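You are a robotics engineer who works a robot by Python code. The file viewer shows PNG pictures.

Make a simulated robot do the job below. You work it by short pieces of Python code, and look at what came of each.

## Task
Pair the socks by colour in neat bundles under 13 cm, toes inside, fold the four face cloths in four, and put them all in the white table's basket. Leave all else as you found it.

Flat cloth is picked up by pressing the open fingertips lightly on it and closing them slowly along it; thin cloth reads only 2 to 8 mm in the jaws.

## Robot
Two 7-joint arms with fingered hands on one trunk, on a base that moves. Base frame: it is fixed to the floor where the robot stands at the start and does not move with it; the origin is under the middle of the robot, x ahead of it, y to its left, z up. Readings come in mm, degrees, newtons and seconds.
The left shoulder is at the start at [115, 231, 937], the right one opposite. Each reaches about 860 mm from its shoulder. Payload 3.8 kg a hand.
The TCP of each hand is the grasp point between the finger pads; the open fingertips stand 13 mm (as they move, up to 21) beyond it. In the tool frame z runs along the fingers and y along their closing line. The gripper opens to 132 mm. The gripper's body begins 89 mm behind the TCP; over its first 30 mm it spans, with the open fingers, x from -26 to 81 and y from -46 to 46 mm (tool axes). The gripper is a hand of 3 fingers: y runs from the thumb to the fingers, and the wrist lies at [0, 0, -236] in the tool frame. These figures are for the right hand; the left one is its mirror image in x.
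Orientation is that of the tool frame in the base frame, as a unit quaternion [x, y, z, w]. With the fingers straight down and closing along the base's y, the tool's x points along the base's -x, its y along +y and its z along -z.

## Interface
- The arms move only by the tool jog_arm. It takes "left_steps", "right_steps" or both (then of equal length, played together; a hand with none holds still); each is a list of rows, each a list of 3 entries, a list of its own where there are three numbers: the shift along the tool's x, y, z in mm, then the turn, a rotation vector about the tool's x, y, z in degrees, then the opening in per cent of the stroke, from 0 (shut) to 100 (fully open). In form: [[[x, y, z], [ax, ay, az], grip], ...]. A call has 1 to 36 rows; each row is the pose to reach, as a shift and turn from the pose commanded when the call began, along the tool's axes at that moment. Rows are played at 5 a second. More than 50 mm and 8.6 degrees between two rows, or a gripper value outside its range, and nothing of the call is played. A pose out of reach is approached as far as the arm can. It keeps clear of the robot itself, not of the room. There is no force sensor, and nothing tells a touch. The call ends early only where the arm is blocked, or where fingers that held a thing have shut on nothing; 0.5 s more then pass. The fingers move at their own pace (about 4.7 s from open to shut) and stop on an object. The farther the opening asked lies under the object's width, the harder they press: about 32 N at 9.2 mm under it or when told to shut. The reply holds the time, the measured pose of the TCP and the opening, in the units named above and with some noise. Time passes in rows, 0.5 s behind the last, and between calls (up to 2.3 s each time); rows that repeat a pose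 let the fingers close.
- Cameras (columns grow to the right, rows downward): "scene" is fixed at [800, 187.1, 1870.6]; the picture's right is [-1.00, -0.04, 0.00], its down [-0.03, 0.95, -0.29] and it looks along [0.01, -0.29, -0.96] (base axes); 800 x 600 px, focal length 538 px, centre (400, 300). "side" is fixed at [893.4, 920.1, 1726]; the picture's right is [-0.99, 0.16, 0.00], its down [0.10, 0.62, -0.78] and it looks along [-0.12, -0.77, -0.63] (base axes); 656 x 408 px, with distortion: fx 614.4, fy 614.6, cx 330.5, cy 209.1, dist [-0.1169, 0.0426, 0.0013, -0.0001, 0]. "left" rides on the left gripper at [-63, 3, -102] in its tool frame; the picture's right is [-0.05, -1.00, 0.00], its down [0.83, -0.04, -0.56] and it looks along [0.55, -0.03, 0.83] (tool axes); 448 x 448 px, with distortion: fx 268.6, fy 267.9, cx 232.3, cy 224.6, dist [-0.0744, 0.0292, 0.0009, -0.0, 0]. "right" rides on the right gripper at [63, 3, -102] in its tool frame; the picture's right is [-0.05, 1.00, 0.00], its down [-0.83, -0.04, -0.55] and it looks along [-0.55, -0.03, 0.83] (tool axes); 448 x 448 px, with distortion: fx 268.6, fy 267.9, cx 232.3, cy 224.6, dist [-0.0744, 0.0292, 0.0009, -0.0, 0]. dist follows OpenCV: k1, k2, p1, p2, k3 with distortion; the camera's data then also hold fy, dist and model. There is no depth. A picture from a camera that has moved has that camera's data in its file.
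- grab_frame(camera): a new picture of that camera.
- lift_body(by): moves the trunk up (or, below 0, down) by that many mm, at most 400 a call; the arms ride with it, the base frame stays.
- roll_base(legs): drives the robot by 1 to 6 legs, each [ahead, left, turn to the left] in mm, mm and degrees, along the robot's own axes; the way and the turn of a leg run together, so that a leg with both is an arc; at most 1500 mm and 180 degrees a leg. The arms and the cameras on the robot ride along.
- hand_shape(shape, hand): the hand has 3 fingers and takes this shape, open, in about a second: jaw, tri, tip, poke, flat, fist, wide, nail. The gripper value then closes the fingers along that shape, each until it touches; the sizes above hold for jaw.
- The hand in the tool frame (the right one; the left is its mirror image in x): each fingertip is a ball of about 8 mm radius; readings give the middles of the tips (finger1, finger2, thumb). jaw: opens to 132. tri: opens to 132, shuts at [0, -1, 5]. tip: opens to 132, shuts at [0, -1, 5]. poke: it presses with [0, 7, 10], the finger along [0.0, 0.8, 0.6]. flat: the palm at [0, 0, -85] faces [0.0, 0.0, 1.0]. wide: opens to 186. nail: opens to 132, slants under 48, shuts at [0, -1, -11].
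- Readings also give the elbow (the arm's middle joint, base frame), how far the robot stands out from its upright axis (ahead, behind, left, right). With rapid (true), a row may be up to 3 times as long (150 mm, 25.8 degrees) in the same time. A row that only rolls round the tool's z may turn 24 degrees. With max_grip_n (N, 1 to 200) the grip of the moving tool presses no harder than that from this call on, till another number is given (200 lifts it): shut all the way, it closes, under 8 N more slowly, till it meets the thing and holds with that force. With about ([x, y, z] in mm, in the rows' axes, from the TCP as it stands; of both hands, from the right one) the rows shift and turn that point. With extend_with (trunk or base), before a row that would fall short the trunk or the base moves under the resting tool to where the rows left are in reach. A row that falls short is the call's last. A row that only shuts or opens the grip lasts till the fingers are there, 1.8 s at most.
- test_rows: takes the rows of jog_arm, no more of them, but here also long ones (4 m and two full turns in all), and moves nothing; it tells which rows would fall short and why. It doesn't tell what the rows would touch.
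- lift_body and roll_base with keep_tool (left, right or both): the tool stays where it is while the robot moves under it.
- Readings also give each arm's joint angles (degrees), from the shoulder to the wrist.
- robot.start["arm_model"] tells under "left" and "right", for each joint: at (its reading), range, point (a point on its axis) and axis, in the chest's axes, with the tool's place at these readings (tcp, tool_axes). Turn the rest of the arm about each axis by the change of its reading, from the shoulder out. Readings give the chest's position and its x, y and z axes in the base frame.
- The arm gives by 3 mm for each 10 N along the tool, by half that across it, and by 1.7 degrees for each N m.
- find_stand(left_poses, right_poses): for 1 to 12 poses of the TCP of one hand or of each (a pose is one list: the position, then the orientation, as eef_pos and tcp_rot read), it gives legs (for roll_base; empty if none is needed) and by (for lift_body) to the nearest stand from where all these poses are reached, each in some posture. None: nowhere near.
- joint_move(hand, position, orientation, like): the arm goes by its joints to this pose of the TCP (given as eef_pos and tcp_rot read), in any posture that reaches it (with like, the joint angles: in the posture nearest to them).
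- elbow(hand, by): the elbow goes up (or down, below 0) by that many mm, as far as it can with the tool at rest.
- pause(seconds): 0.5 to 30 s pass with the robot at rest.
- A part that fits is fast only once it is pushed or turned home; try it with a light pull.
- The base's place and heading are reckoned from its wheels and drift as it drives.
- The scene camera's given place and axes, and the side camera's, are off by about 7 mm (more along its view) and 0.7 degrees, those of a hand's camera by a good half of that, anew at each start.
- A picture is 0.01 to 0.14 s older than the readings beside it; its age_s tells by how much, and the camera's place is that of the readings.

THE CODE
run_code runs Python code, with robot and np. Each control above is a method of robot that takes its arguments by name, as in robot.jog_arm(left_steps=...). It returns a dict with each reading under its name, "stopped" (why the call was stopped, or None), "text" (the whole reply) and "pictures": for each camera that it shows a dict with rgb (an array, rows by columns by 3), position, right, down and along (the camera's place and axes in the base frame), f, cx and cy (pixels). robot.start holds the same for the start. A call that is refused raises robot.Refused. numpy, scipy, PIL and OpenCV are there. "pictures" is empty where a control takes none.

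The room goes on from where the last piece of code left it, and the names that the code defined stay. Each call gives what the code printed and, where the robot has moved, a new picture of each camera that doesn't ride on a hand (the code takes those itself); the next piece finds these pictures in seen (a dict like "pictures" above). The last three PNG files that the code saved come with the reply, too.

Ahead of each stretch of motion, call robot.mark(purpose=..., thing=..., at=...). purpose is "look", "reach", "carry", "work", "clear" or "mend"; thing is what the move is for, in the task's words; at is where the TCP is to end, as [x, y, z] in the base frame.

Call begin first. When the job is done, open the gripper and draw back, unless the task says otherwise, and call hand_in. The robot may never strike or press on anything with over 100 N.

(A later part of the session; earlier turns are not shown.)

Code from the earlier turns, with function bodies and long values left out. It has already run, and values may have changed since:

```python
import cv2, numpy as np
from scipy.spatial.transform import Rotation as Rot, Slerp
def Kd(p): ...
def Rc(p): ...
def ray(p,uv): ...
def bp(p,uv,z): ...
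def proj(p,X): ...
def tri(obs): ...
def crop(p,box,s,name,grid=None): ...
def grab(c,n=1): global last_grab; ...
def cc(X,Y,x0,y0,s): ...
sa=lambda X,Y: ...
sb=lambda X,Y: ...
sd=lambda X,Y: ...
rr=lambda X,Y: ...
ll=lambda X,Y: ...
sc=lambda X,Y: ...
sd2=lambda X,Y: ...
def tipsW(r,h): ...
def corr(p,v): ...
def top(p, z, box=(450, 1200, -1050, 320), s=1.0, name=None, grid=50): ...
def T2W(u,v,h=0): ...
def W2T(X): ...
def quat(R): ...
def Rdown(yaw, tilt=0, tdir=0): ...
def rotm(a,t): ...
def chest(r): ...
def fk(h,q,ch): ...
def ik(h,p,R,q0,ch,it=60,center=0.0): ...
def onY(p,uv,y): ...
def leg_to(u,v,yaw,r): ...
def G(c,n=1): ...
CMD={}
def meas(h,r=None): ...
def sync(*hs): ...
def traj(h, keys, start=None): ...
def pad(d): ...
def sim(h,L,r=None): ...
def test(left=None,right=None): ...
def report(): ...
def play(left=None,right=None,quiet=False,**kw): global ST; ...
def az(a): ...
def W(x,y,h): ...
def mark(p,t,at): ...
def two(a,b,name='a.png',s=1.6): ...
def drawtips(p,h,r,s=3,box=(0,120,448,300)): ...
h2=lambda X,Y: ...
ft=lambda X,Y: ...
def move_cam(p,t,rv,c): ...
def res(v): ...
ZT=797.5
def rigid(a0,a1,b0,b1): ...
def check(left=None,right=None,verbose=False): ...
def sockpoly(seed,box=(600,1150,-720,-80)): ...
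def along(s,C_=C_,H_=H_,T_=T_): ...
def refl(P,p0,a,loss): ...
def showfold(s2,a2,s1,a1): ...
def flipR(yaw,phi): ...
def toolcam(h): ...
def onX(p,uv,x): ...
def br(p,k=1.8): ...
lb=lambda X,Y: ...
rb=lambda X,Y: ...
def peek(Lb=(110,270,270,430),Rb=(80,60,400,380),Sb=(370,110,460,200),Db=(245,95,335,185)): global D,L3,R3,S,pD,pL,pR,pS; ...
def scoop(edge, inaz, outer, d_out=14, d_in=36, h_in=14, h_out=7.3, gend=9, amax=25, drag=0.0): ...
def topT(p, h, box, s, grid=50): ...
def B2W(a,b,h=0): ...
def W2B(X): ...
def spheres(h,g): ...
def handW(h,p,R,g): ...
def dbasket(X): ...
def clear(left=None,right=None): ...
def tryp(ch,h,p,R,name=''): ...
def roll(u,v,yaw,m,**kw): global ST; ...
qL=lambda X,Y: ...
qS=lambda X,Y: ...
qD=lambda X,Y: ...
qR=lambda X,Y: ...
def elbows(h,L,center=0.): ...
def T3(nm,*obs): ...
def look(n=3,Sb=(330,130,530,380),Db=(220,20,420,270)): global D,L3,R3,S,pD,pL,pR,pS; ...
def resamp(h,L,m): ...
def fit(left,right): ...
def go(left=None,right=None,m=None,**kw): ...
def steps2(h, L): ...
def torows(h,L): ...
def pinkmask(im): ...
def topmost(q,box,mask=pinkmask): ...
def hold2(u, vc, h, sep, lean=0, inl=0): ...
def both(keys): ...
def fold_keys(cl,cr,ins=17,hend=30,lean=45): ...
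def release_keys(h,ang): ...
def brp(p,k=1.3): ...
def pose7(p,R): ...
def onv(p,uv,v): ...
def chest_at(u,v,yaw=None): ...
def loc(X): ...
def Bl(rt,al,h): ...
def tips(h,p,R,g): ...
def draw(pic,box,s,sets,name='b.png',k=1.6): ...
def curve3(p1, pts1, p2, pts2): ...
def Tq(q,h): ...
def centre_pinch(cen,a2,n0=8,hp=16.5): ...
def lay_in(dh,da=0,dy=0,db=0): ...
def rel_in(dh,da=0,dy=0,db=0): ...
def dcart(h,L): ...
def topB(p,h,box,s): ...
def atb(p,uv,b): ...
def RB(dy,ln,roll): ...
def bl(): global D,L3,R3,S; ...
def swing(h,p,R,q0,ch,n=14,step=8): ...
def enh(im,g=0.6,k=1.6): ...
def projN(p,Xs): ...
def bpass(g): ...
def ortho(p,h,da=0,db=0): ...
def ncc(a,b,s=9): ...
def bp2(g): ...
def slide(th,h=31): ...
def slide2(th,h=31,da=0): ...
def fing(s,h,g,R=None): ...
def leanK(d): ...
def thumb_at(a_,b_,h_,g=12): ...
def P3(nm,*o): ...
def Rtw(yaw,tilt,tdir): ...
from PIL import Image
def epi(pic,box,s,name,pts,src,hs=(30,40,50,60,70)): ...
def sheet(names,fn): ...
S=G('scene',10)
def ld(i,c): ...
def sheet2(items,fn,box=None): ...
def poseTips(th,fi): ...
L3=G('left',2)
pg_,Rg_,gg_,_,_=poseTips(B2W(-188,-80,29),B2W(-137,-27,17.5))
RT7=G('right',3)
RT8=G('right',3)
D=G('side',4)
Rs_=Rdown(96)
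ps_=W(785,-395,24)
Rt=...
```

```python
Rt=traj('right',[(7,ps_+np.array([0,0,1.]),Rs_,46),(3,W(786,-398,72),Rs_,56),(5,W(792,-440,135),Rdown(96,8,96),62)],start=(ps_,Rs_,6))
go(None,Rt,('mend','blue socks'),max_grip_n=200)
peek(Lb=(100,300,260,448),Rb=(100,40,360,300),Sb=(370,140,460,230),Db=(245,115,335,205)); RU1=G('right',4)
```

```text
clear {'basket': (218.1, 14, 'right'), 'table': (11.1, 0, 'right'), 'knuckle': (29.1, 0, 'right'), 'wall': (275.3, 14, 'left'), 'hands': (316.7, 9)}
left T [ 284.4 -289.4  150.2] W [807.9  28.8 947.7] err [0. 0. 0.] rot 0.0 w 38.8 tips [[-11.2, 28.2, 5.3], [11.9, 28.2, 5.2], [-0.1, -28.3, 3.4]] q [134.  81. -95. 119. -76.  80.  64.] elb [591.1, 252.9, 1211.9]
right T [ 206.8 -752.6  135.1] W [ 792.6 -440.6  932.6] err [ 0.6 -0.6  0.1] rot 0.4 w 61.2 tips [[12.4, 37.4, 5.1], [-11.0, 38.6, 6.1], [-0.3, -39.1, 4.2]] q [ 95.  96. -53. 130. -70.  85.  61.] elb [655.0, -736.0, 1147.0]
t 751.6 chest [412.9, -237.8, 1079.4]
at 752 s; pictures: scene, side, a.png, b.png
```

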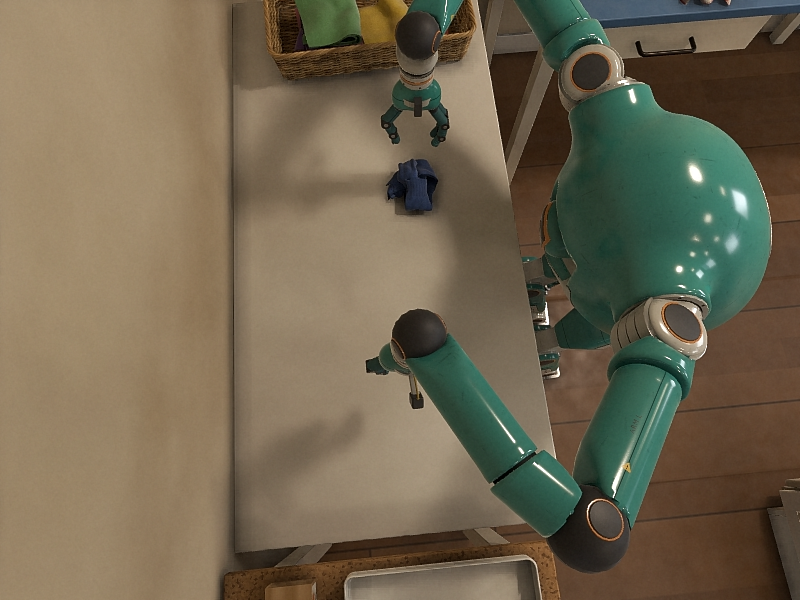

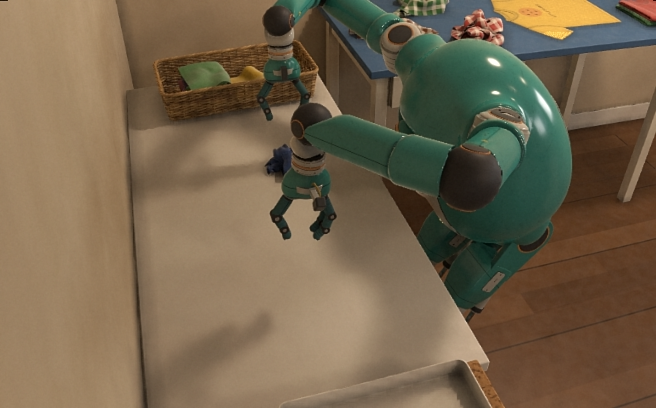

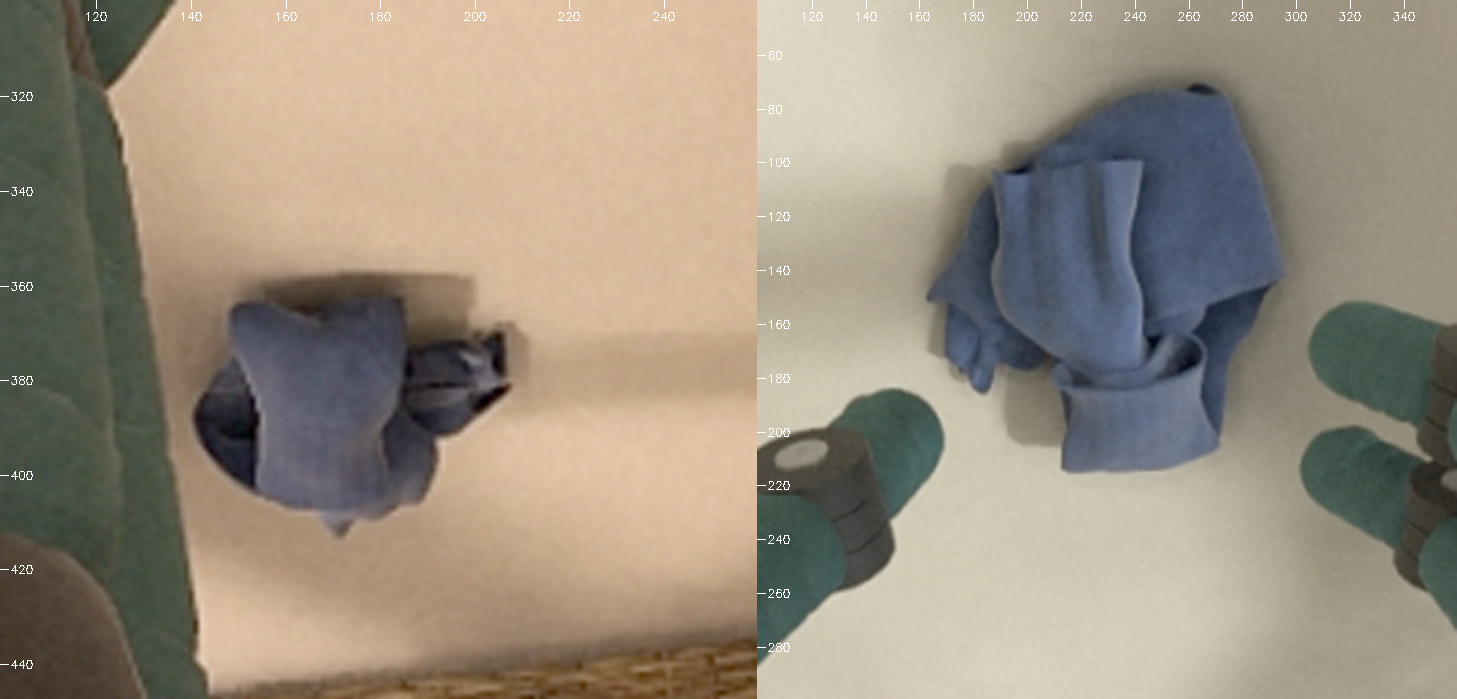

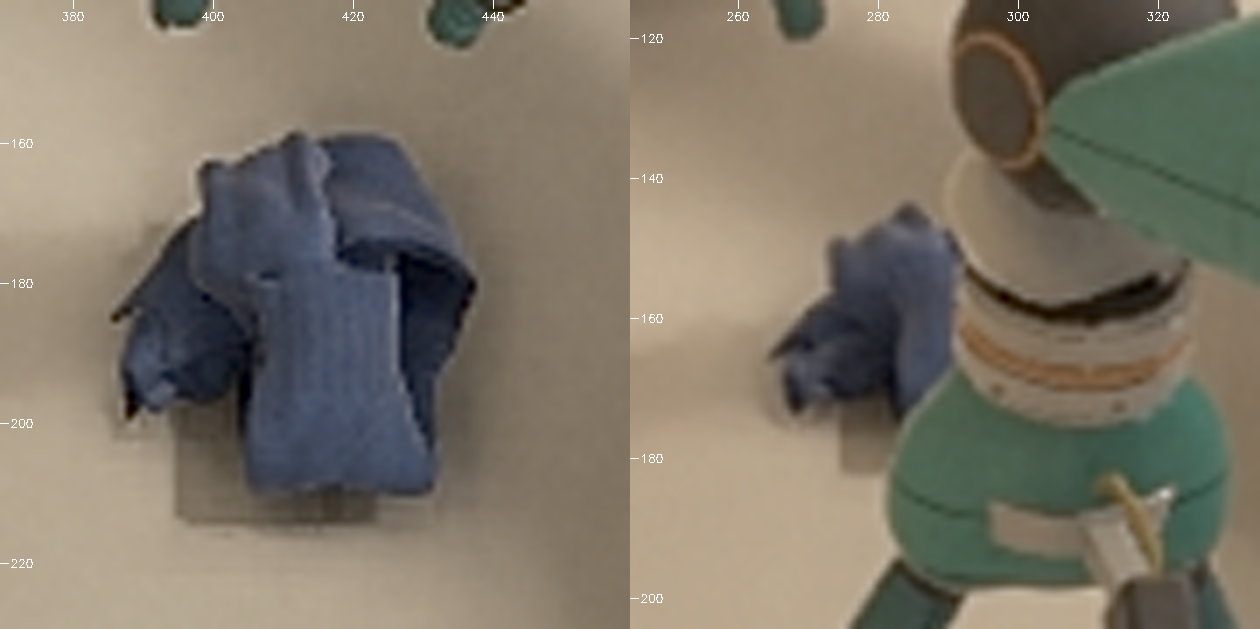

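```python
def PW(nm,*o):
    X,e=tri(list(o)); print(nm,X[:2].round(),round(X[2]-ZT),e); return X
PW('cuff far',(RU1,pR(993,172)),(S,pS(208,163)),(D,pD(835,242)))
PW('cuff near',(RU1,pR(1142,161)),(S,pS(328,165)))
PW('nose a',(RU1,pR(1222,93)),(S,pS(395,138)))
PW('nose b',(RU1,pR(1283,278)),(S,pS(476,282)),(L3,pL(195,412)))
PW('toe a',(RU1,pR(928,298)),(S,pS(112,320)),(D,pD(770,357)),(L3,pL(513,386)))
PW('toe b',(RU1,pR(985,392)),(S,pS(130,418)),(D,pD(797,412)),(L3,pL(502,335)))
PW('loop far',(RU1,pR(1062,470)),(S,pS(248,488)),(L3,pL(402,298)))
PW('loop near',(RU1,pR(1218,447)),(S,pS(435,490)),(L3,pL(237,305)))
PW('rim far',(RU1,pR(1062,385)),(S,pS(258,280)))
crop(enh(RU1['rgb'].astype(float),0.7,1.5),(150,60,310,225),6.5,'c.png',10)
```

```text
cuff far [ 826. -448.] 27 [2.0, 0.7, 1.3]
cuff near [ 788. -452.] 22 [0.2, 0.2]
nose a [ 766. -468.] 13 [0.4, 0.4]
nose b [ 739. -416.] 14 [0.7, 0.1, 0.6]
toe a [ 855. -401.] 11 [0.8, 0.7, 1.4, 2.1]
toe b [ 845. -365.] 10 [6.6, 2.7, 2.4, 2.4]
loop far [ 809. -337.] 16 [1.8, 2.8, 2.8]
loop near [ 751. -345.] 12 [1.0, 1.0, 1.7]
rim far [ 808. -395.] 49 [0.0, 0.0]
at 752 s; pictures: c.png
```

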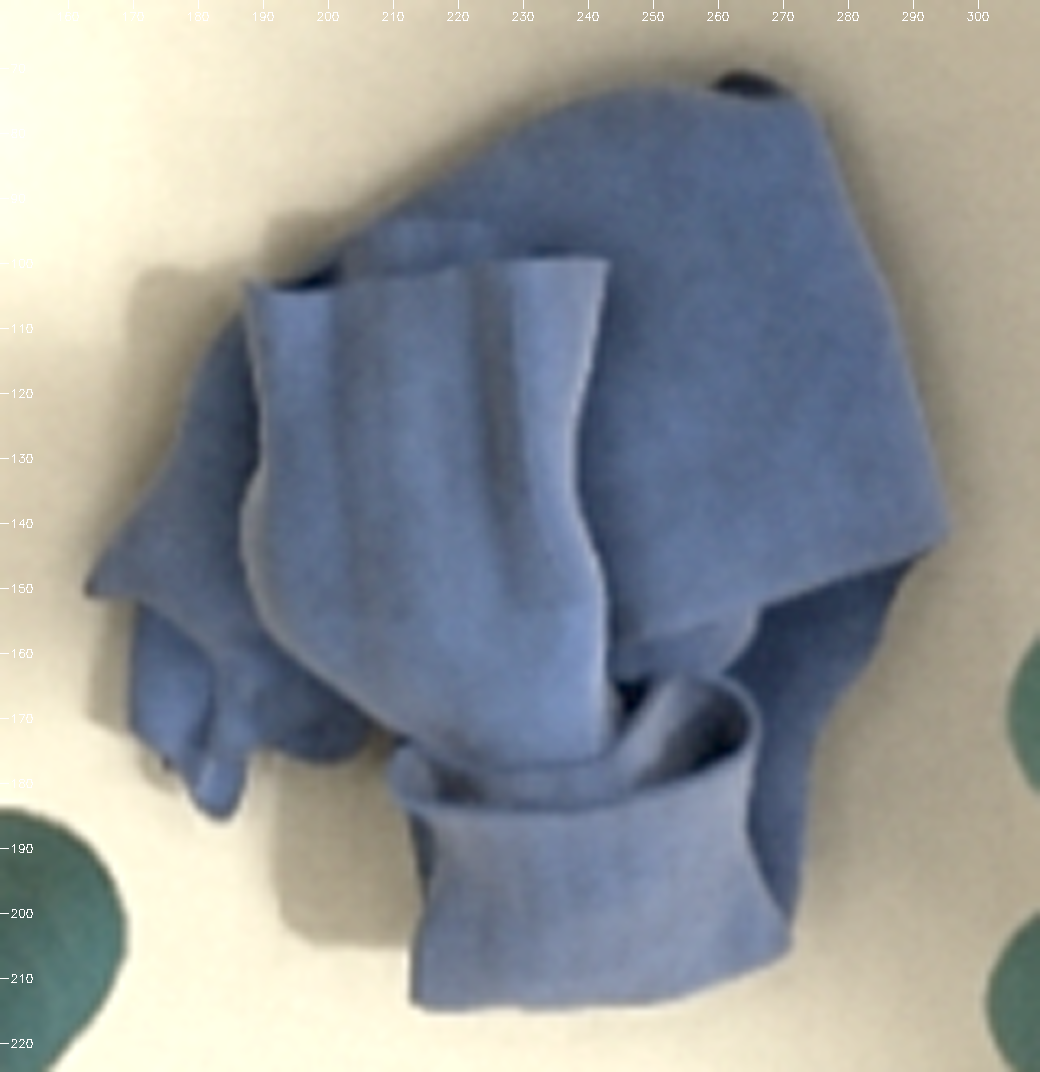

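```python
S=G('scene',12); D=G('side',12); L3=G('left',6)
pts=[(188,104),(242,100),(190,122),(187,142),(238,125),(242,152),(215,125),(260,125),(180,135)]
epi(S,(380,150,442,215),16,'a.png',pts[:7],RU1,hs=(10,20,30,40,50))
epi(D,(260,138,298,180),22,'b.png',pts[:7],RU1,hs=(10,20,30,40,50))
for uv in pts: print(uv,[(bp(RU1,uv,ZT+h)[:2].round().tolist()) for h in (20,30,40)])
```

```text
(188, 104) [[829.0, -446.0], [827.0, -449.0], [826.0, -452.0]]
(242, 100) [[788.0, -451.0], [788.0, -454.0], [789.0, -457.0]]
(190, 122) [[828.0, -432.0], [826.0, -436.0], [825.0, -440.0]]
(187, 142) [[831.0, -415.0], [830.0, -420.0], [828.0, -424.0]]
(238, 125) [[790.0, -431.0], [790.0, -435.0], [791.0, -439.0]]
(242, 152) [[785.0, -408.0], [786.0, -413.0], [786.0, -418.0]]
(215, 125) [[808.0, -430.0], [808.0, -434.0], [807.0, -438.0]]
(260, 125) [[772.0, -432.0], [774.0, -436.0], [775.0, -440.0]]
(180, 135) [[836.0, -421.0], [835.0, -425.0], [833.0, -430.0]]
at 752 s; pictures: a.png, b.png
```

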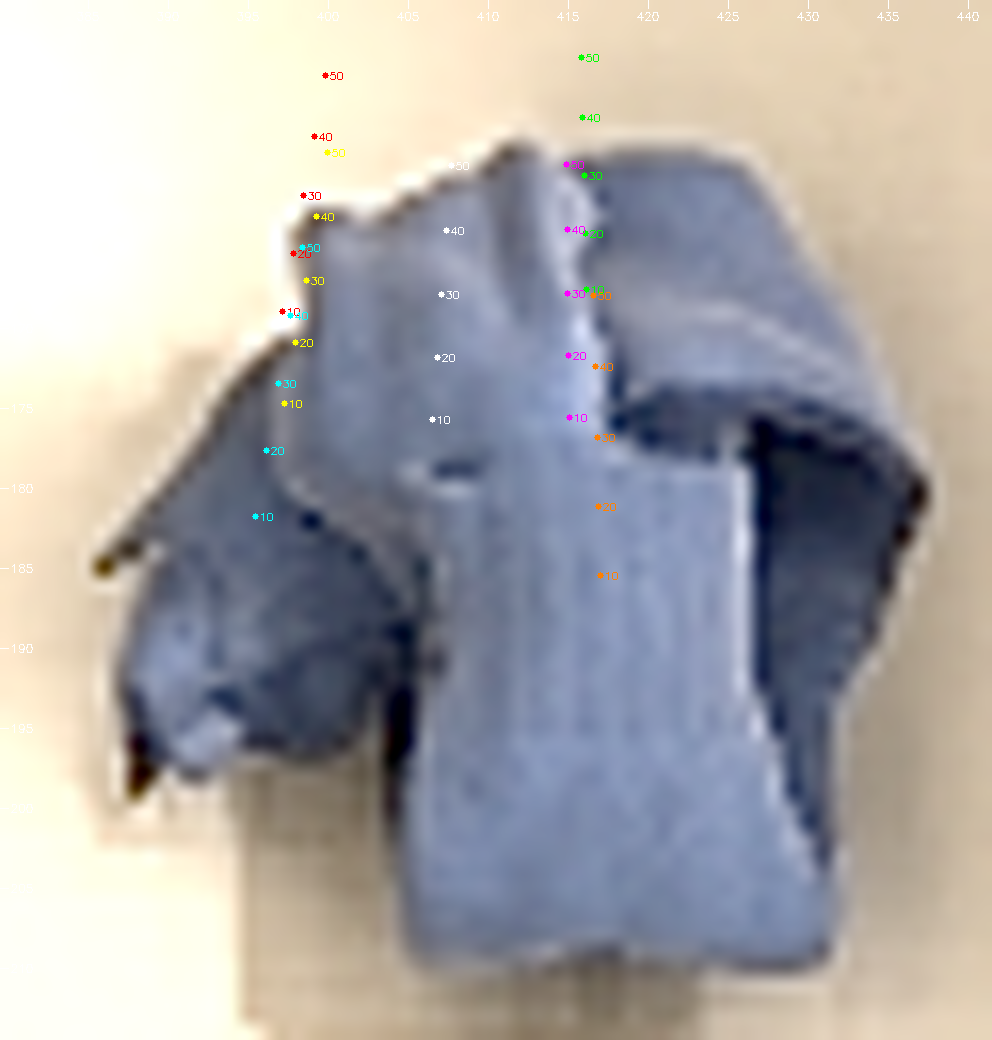

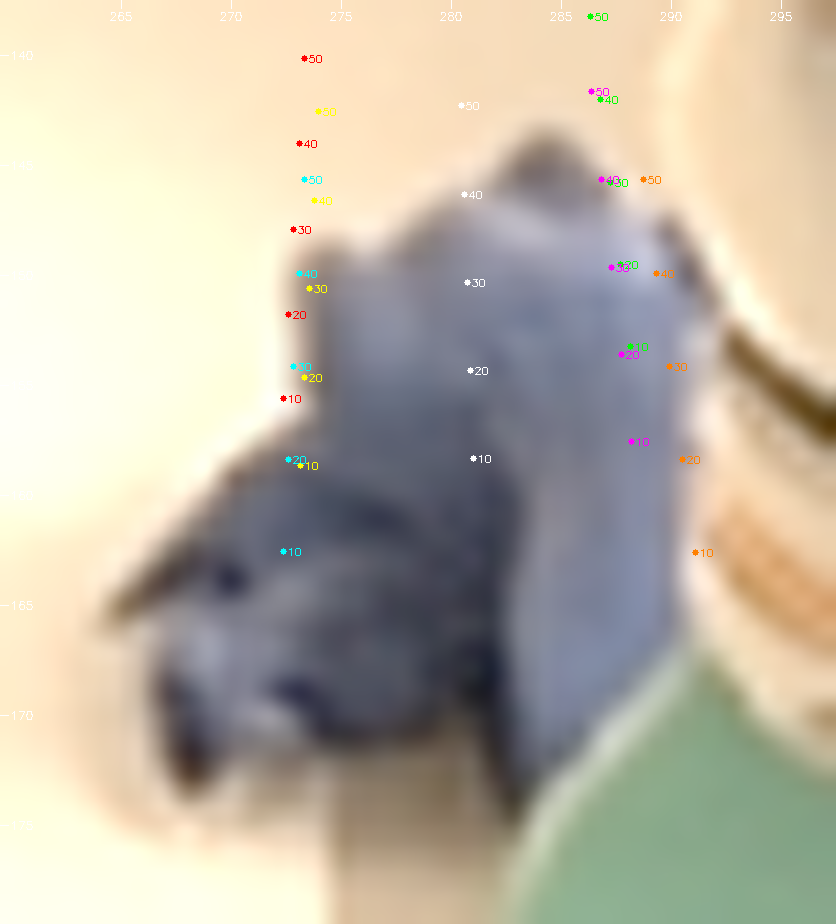

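```python
def pitch(R,a): return R@Rot.from_rotvec([0,np.radians(a),0]).as_matrix()
p,R,g,yw,tl=poseTips(W(838,-428,26),W(782,-433,36)); 
R=pitch(R,-18); print(R[:,2],yw,tl,g)
fi0=W(782,-433,36); 
def byFi(fi,R,g): return np.array(fi,float)-R@np.array([0,g/2+8,5.3])
pA=byFi(fi0,R,g); pB=byFi(fi0+[5,0,0],R,5)
print([ (x-[0,0,ZT]).round() for x in tips('right',pA,R,g)],[ (x-[0,0,ZT]).round() for x in tips('right',pB,R,5)])
Rt=traj('right',[(4,pA+np.array([0,-5,34]),R,g),(3,pA,R,g)])
n=9; Rt+=[(pA+(pB-pA)*min(1,(i+1)/8),R,float(max(0,g-(g+2)*(i+1)/8))) for i in range(n+1)]
Rio=R
go(None,Rt,('mend','blue socks'))
peek(Lb=(100,300,260,448),Rb=(80,60,400,380),Sb=(370,140,460,230),Db=(245,115,335,205))
```

```text
[-0.2  0.3 -0.9] -264.8978347476418 -10.085379845837336 40.605166141076936
[array([ 782., -444.,   32.]), array([ 782., -422.,   40.]), array([ 838., -428.,   27.])] [array([ 787., -444.,   32.]), array([ 787., -422.,   40.]), array([ 808., -431.,   33.])]
clear {'basket': (163.3, 5, 'right'), 'table': (18.4, 6, 'right'), 'knuckle': (33.1, 6, 'right'), 'wall': (275.3, 16, 'left'), 'hands': (376.3, 0)}
left T [ 284.5 -289.4  150.2] W [808.   28.8 947.7] err [0.1 0.  0. ] rot 0.0 w 38.8 tips [[-11.2, 28.2, 5.3], [11.9, 28.2, 5.2], [-0.1, -28.3, 3.4]] q [134.  81. -95. 119. -76.  80.  64.] elb [591.0, 252.9, 1211.0]
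right T [ 214.4 -746.4   38.5] W [ 799.4 -433.4  836. ] err [ 1.1  0.2 -0.6] rot 0.3 w 10.4 tips [[12.1, 9.1, 2.7], [-12.3, 8.5, 2.6], [0.0, -3.0, -0.6]] q [ 84.  92. -62. 121. -69.  72.  50.] elb [665.0, -736.1, 1109.1]
t 755.0 chest [413.1, -237.7, 1078.8]
at 756 s; pictures: scene, side, a.png, b.png
```

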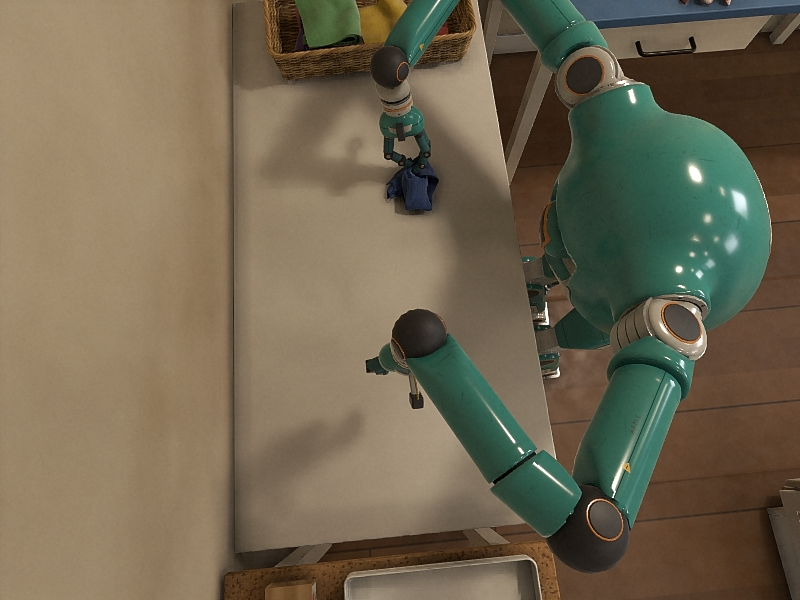

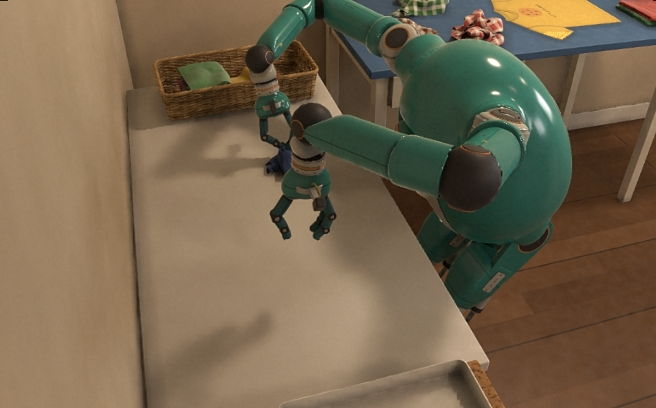

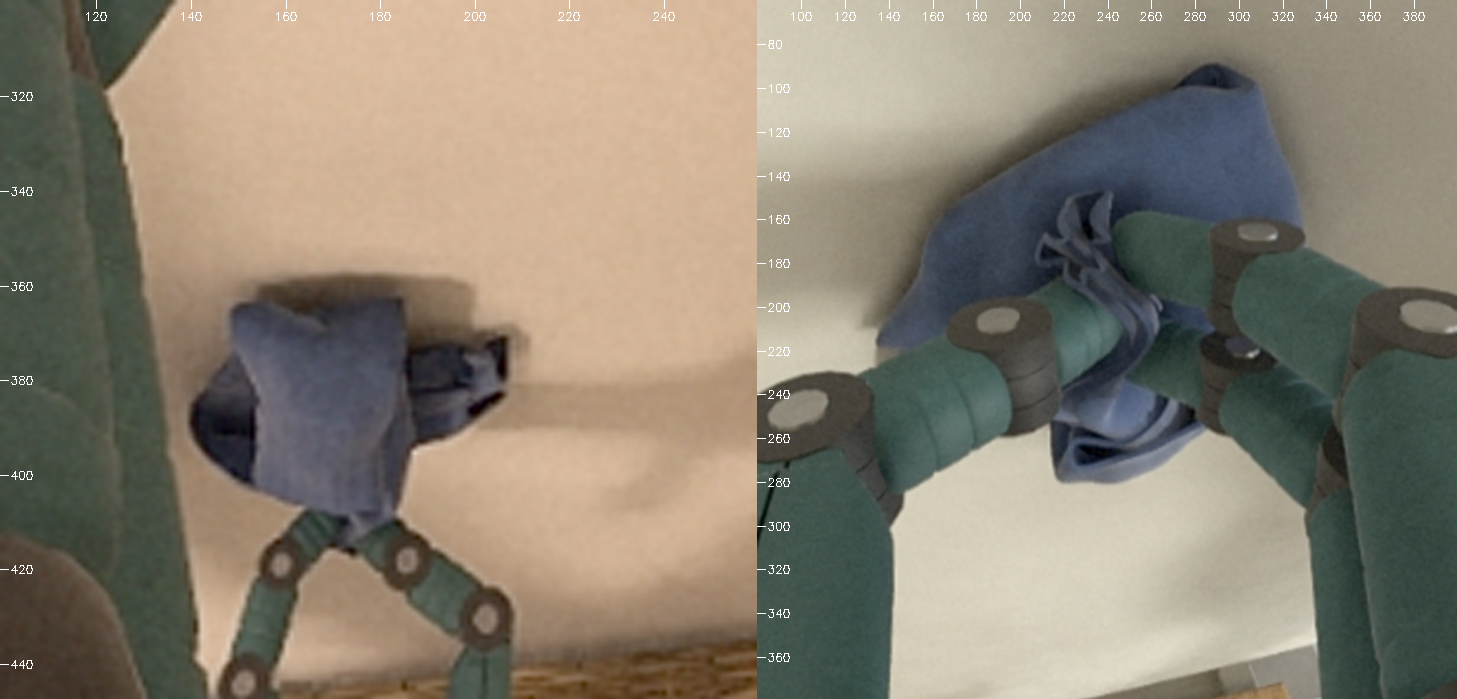

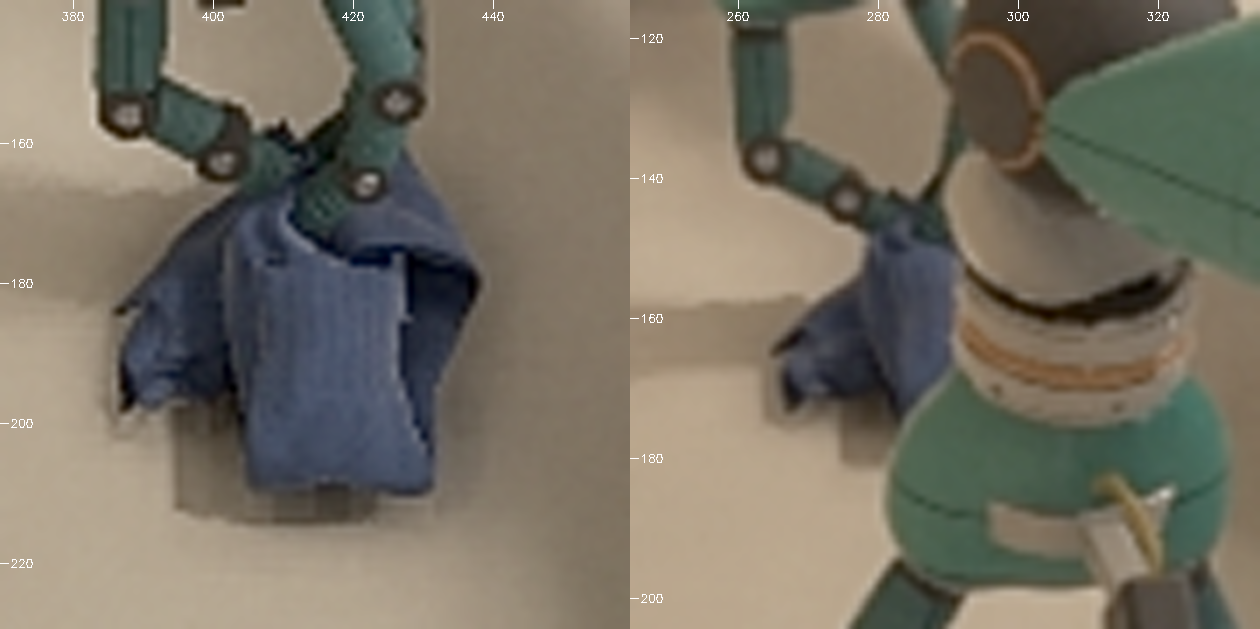

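```python
Rt=traj('right',[(3,W(796,-412,76),Rdown(96,6,120),0),(4,W(787,-355,98),Rdown(97,18,277),0),(4,W(777,-298,70),Rdown(98,36,278),0),(2,W(775,-282,48),Rdown(98,42,278),0)])
elbows('right',Rt); print(clear(None,Rt)); print(check(None,Rt,True))
```

```text
right lowest elbow 12 [ 227.3 -721.5  307.6] [119.  28. -91. 103. -82. 115. 100.] max err 0.0
{'basket': (179.2, 0, 'right'), 'table': (28.3, 12, 'right'), 'knuckle': (41.4, 12, 'right'), 'wall': (275.3, 12, 'left'), 'hands': (70.8, 12)}
right 13 rows, max step 17.3 mm 5.9 deg
right sim err 0.0@2 qmin [  87.   25. -109.  103.  -81.   75.   56.] qmax [135.  91. -62. 129. -71.  97.  95.] elbow zmin 1113
every row is in reach
right fingertips at the last pose, as now bent (base frame): [[768.0, -294.0, 850.0], [767.0, -277.0, 834.0], [780.0, -281.0, 845.0]]
True
at 757 s; pictures: scene, side
```

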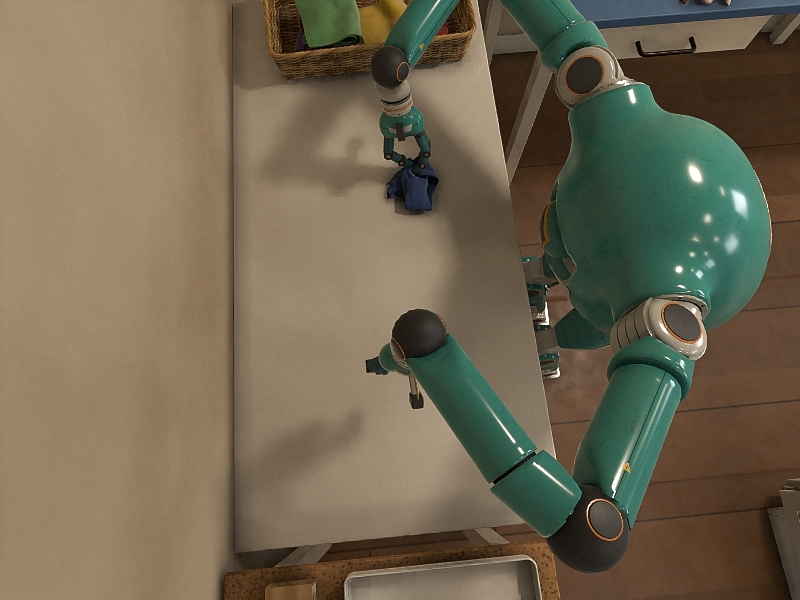

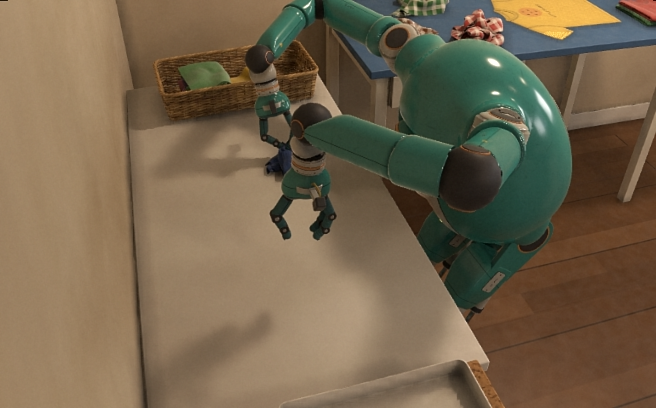

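```python
Rt=traj('right',[(3,W(796,-412,76),Rdown(96,7,120),0),(4,W(787,-355,98),Rdown(97,14,277),0),(4,W(777,-298,70),Rdown(98,30,278),0),(2,W(775,-284,50),Rdown(98,35,278),0)])
go(None,Rt,('mend','blue socks'))
peek(Lb=(90,260,280,448),Rb=(0,0,448,448),Sb=(360,140,480,260),Db=(245,115,345,215))
```

```text
clear {'basket': (178.6, 0, 'right'), 'table': (31.0, 12, 'right'), 'knuckle': (45.6, 12, 'right'), 'wall': (275.3, 12, 'left'), 'hands': (85.5, 12)}
left T [ 284.6 -289.5  149.9] W [808.1  28.8 947.4] err [ 0.2  0.  -0.3] rot 0.0 w 38.8 tips [[-11.2, 28.2, 5.3], [11.9, 28.2, 5.2], [-0.1, -28.3, 3.4]] q [135.  81. -96. 119. -76.  79.  64.] elb [590.1, 252.0, 1214.2]
right T [ 211.4 -595.7   48.9] W [ 776.3 -284.5  846.4] err [ 1.3 -0.5 -1.1] rot 0.3 w 9.0 tips [[12.5, 10.2, 3.8], [-12.3, 8.5, 2.6], [0.1, -2.5, -1.2]] q [ 129.   33. -100.  107.  -77.   99.   97.] elb [801.9, -419.2, 1164.0]
t 760.2 chest [413.0, -237.8, 1080.3]
at 761 s; pictures: scene, side, a.png, b.png
```

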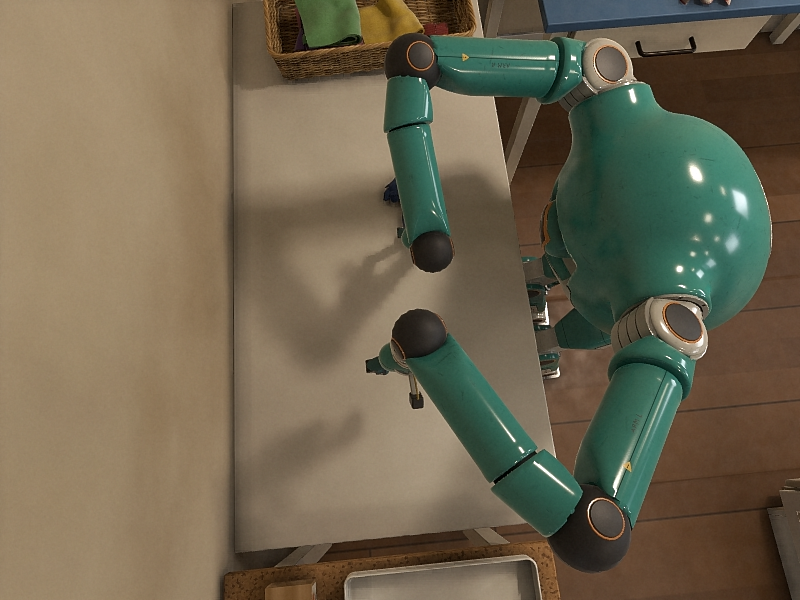

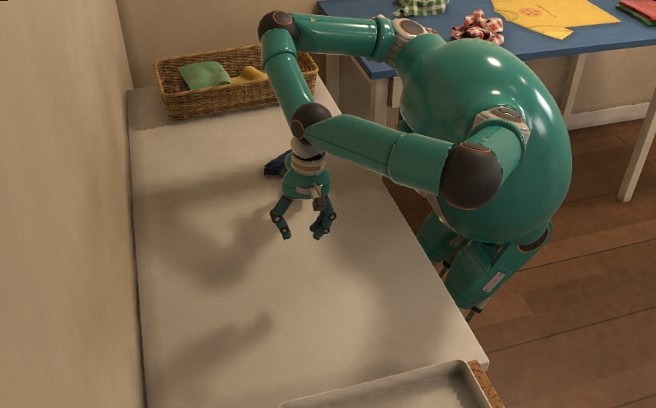

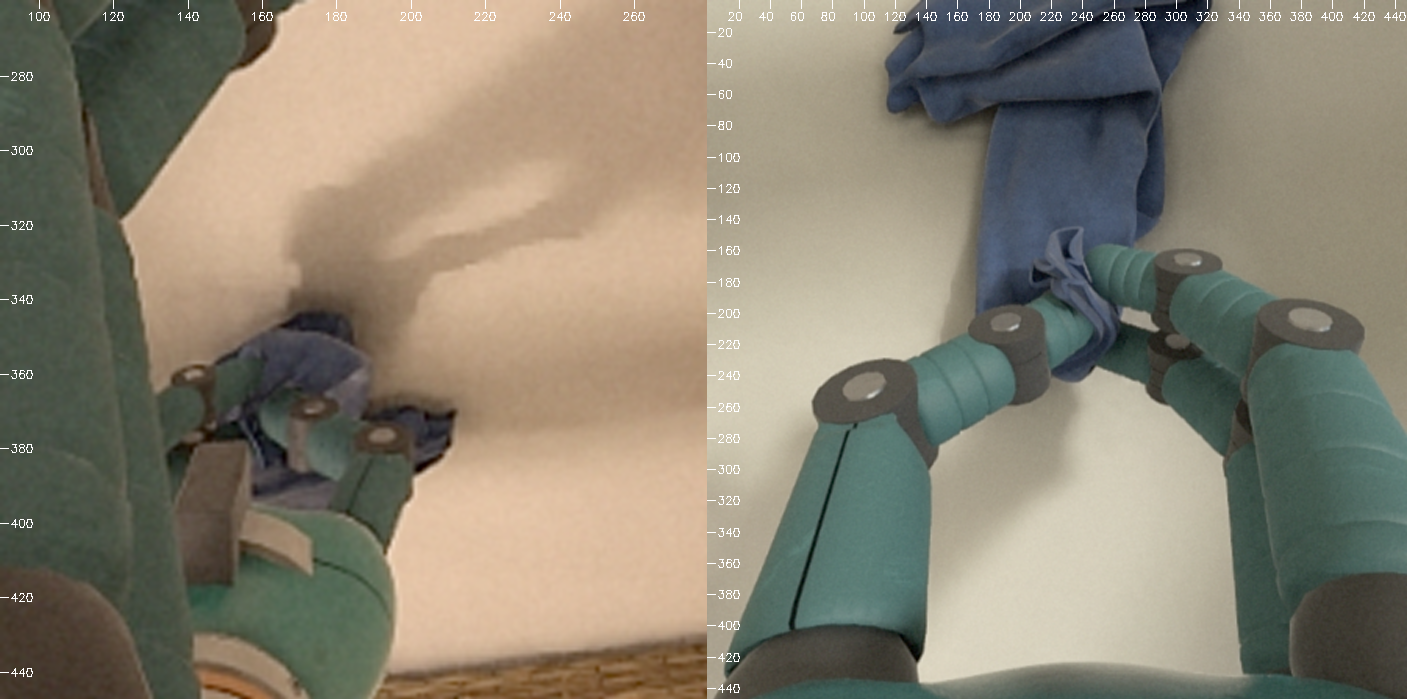

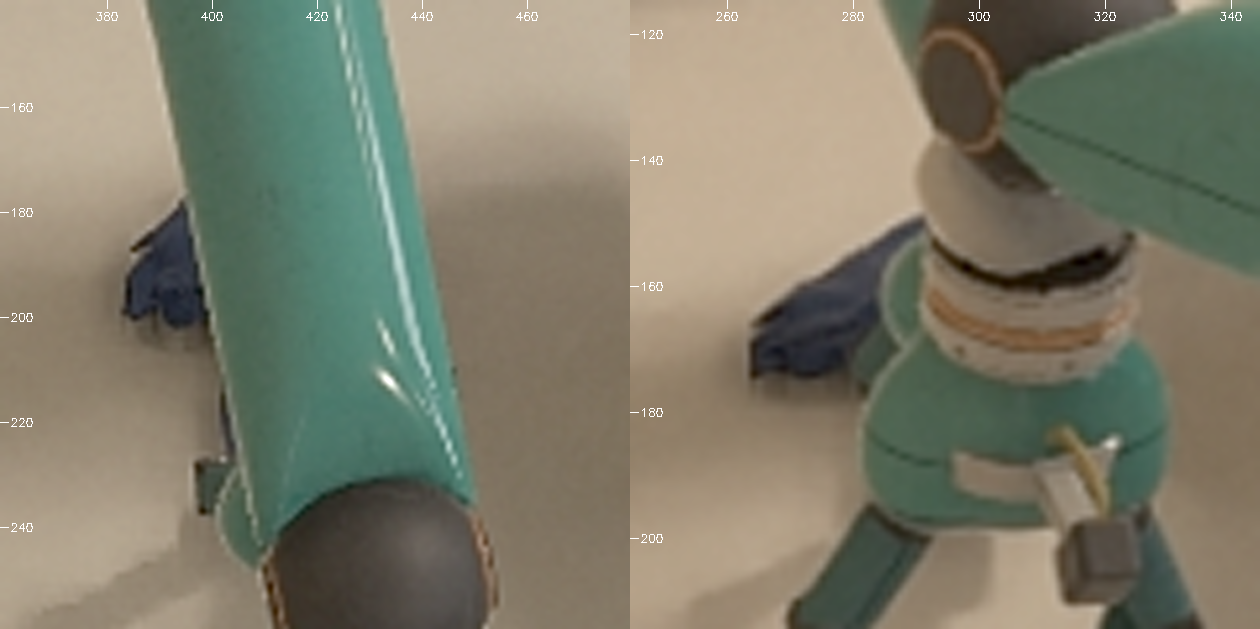

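```python
p0,R0_=CMD['right']
Rt=traj('right',[(2,W(774,-270,42),Rdown(98,35,278),0),(4,W(773,-256,42),Rdown(98,32,278),26),(3,W(776,-256,90),Rdown(94,22,278),34),(8,W(800,-385,160),Rdown(62,0,0),66)])
go(None,Rt,('mend','blue socks'))
peek(Lb=(90,260,280,448),Rb=(60,20,420,380),Sb=(360,140,480,260),Db=(245,115,345,215)); RU2=G('right',6)
```

```text
clear {'basket': (296.5, 16, 'right'), 'table': (23.0, 1, 'right'), 'knuckle': (37.6, 1, 'right'), 'wall': (275.3, 16, 'left'), 'hands': (69.0, 4)}
left T [ 284.5 -289.4  150.2] W [808.   28.9 947.7] err [0.1 0.1 0. ] rot 0.0 w 38.8 tips [[-11.2, 28.2, 5.3], [11.9, 28.2, 5.2], [-0.1, -28.3, 3.4]] q [135.  81. -96. 119. -75.  79.  64.] elb [590.1, 251.9, 1212.9]
right T [ 222.6 -699.   159.3] W [ 801.2 -385.3  956.8] err [ 1.2 -0.3 -0.7] rot 0.1 w 65.0 tips [[11.7, 39.6, 4.5], [-11.9, 40.0, 5.2], [-1.0, -41.7, 4.7]] q [131.  82. -87. 126. -69.  86. 106.] elb [710.9, -670.0, 1205.1]
t 767.4 chest [413.2, -237.6, 1078.9]
at 767 s; pictures: scene, side, a.png, b.png
```

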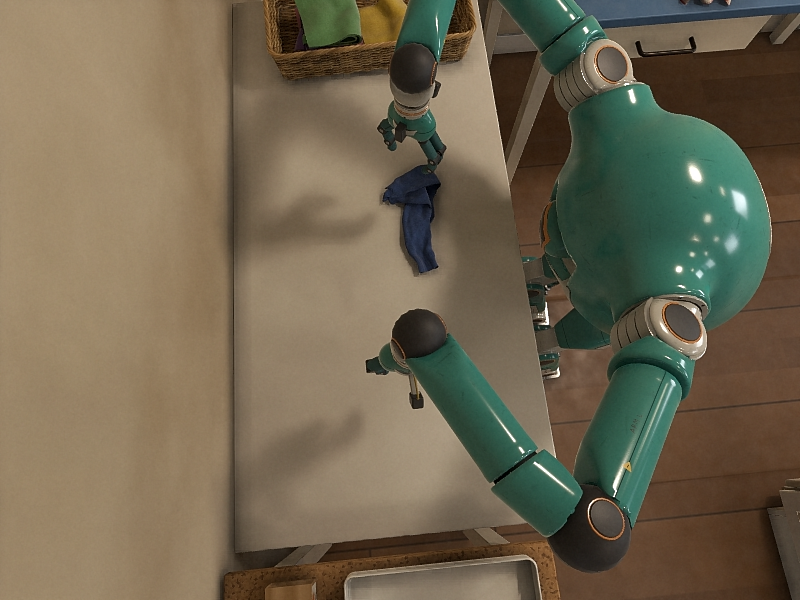

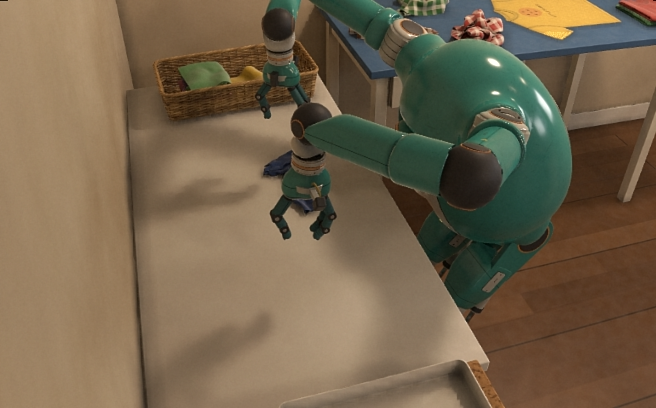

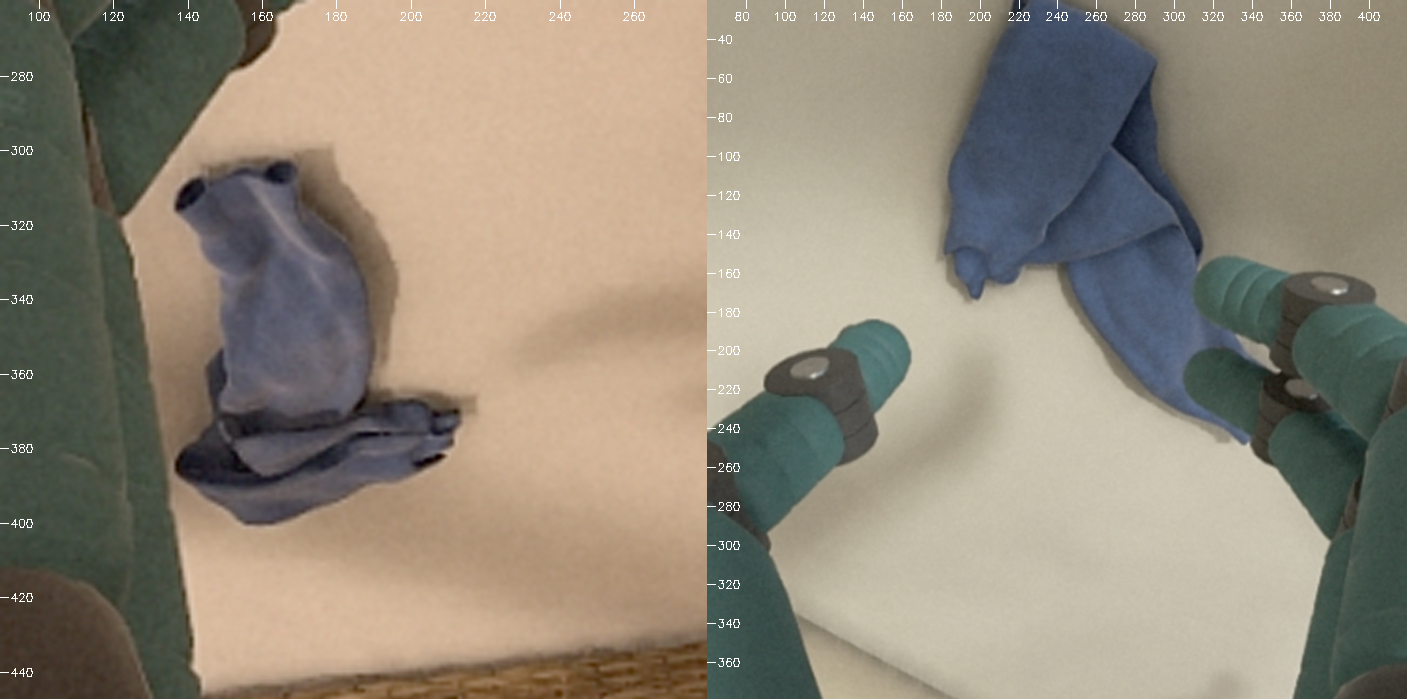

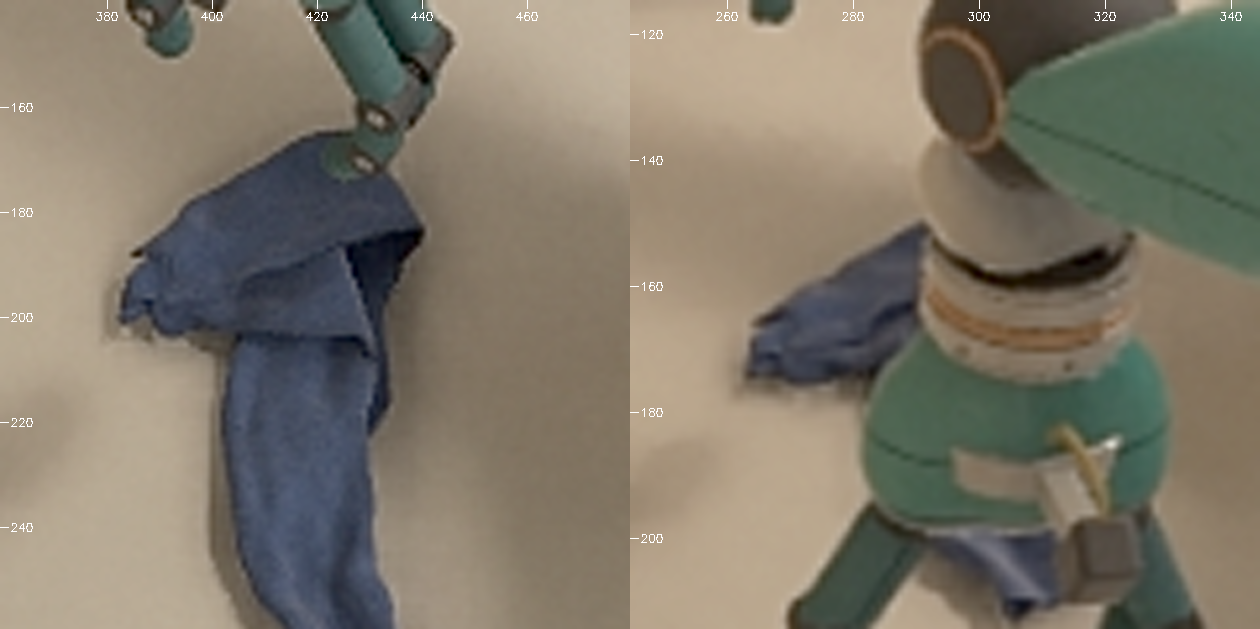

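```python
S=G('scene',12); L3=G('left',8)
box=(680,900,-500,-160)
ims=[]
for p_ in (RU2,S,L3):
    q=dict(p_); q['rgb']=enh(p_['rgb'].astype(float),0.7,1.4 if p_ is not L3 else 1.1)
    ims.append(top(q,ZT+8,box,3.2,None,20)[0])
Image.fromarray(ims[0]).save('a.png'); Image.fromarray(ims[1]).save('b.png'); Image.fromarray(ims[2]).save('c.png')
```

```text
at 767 s; pictures: a.png, b.png, c.png
```

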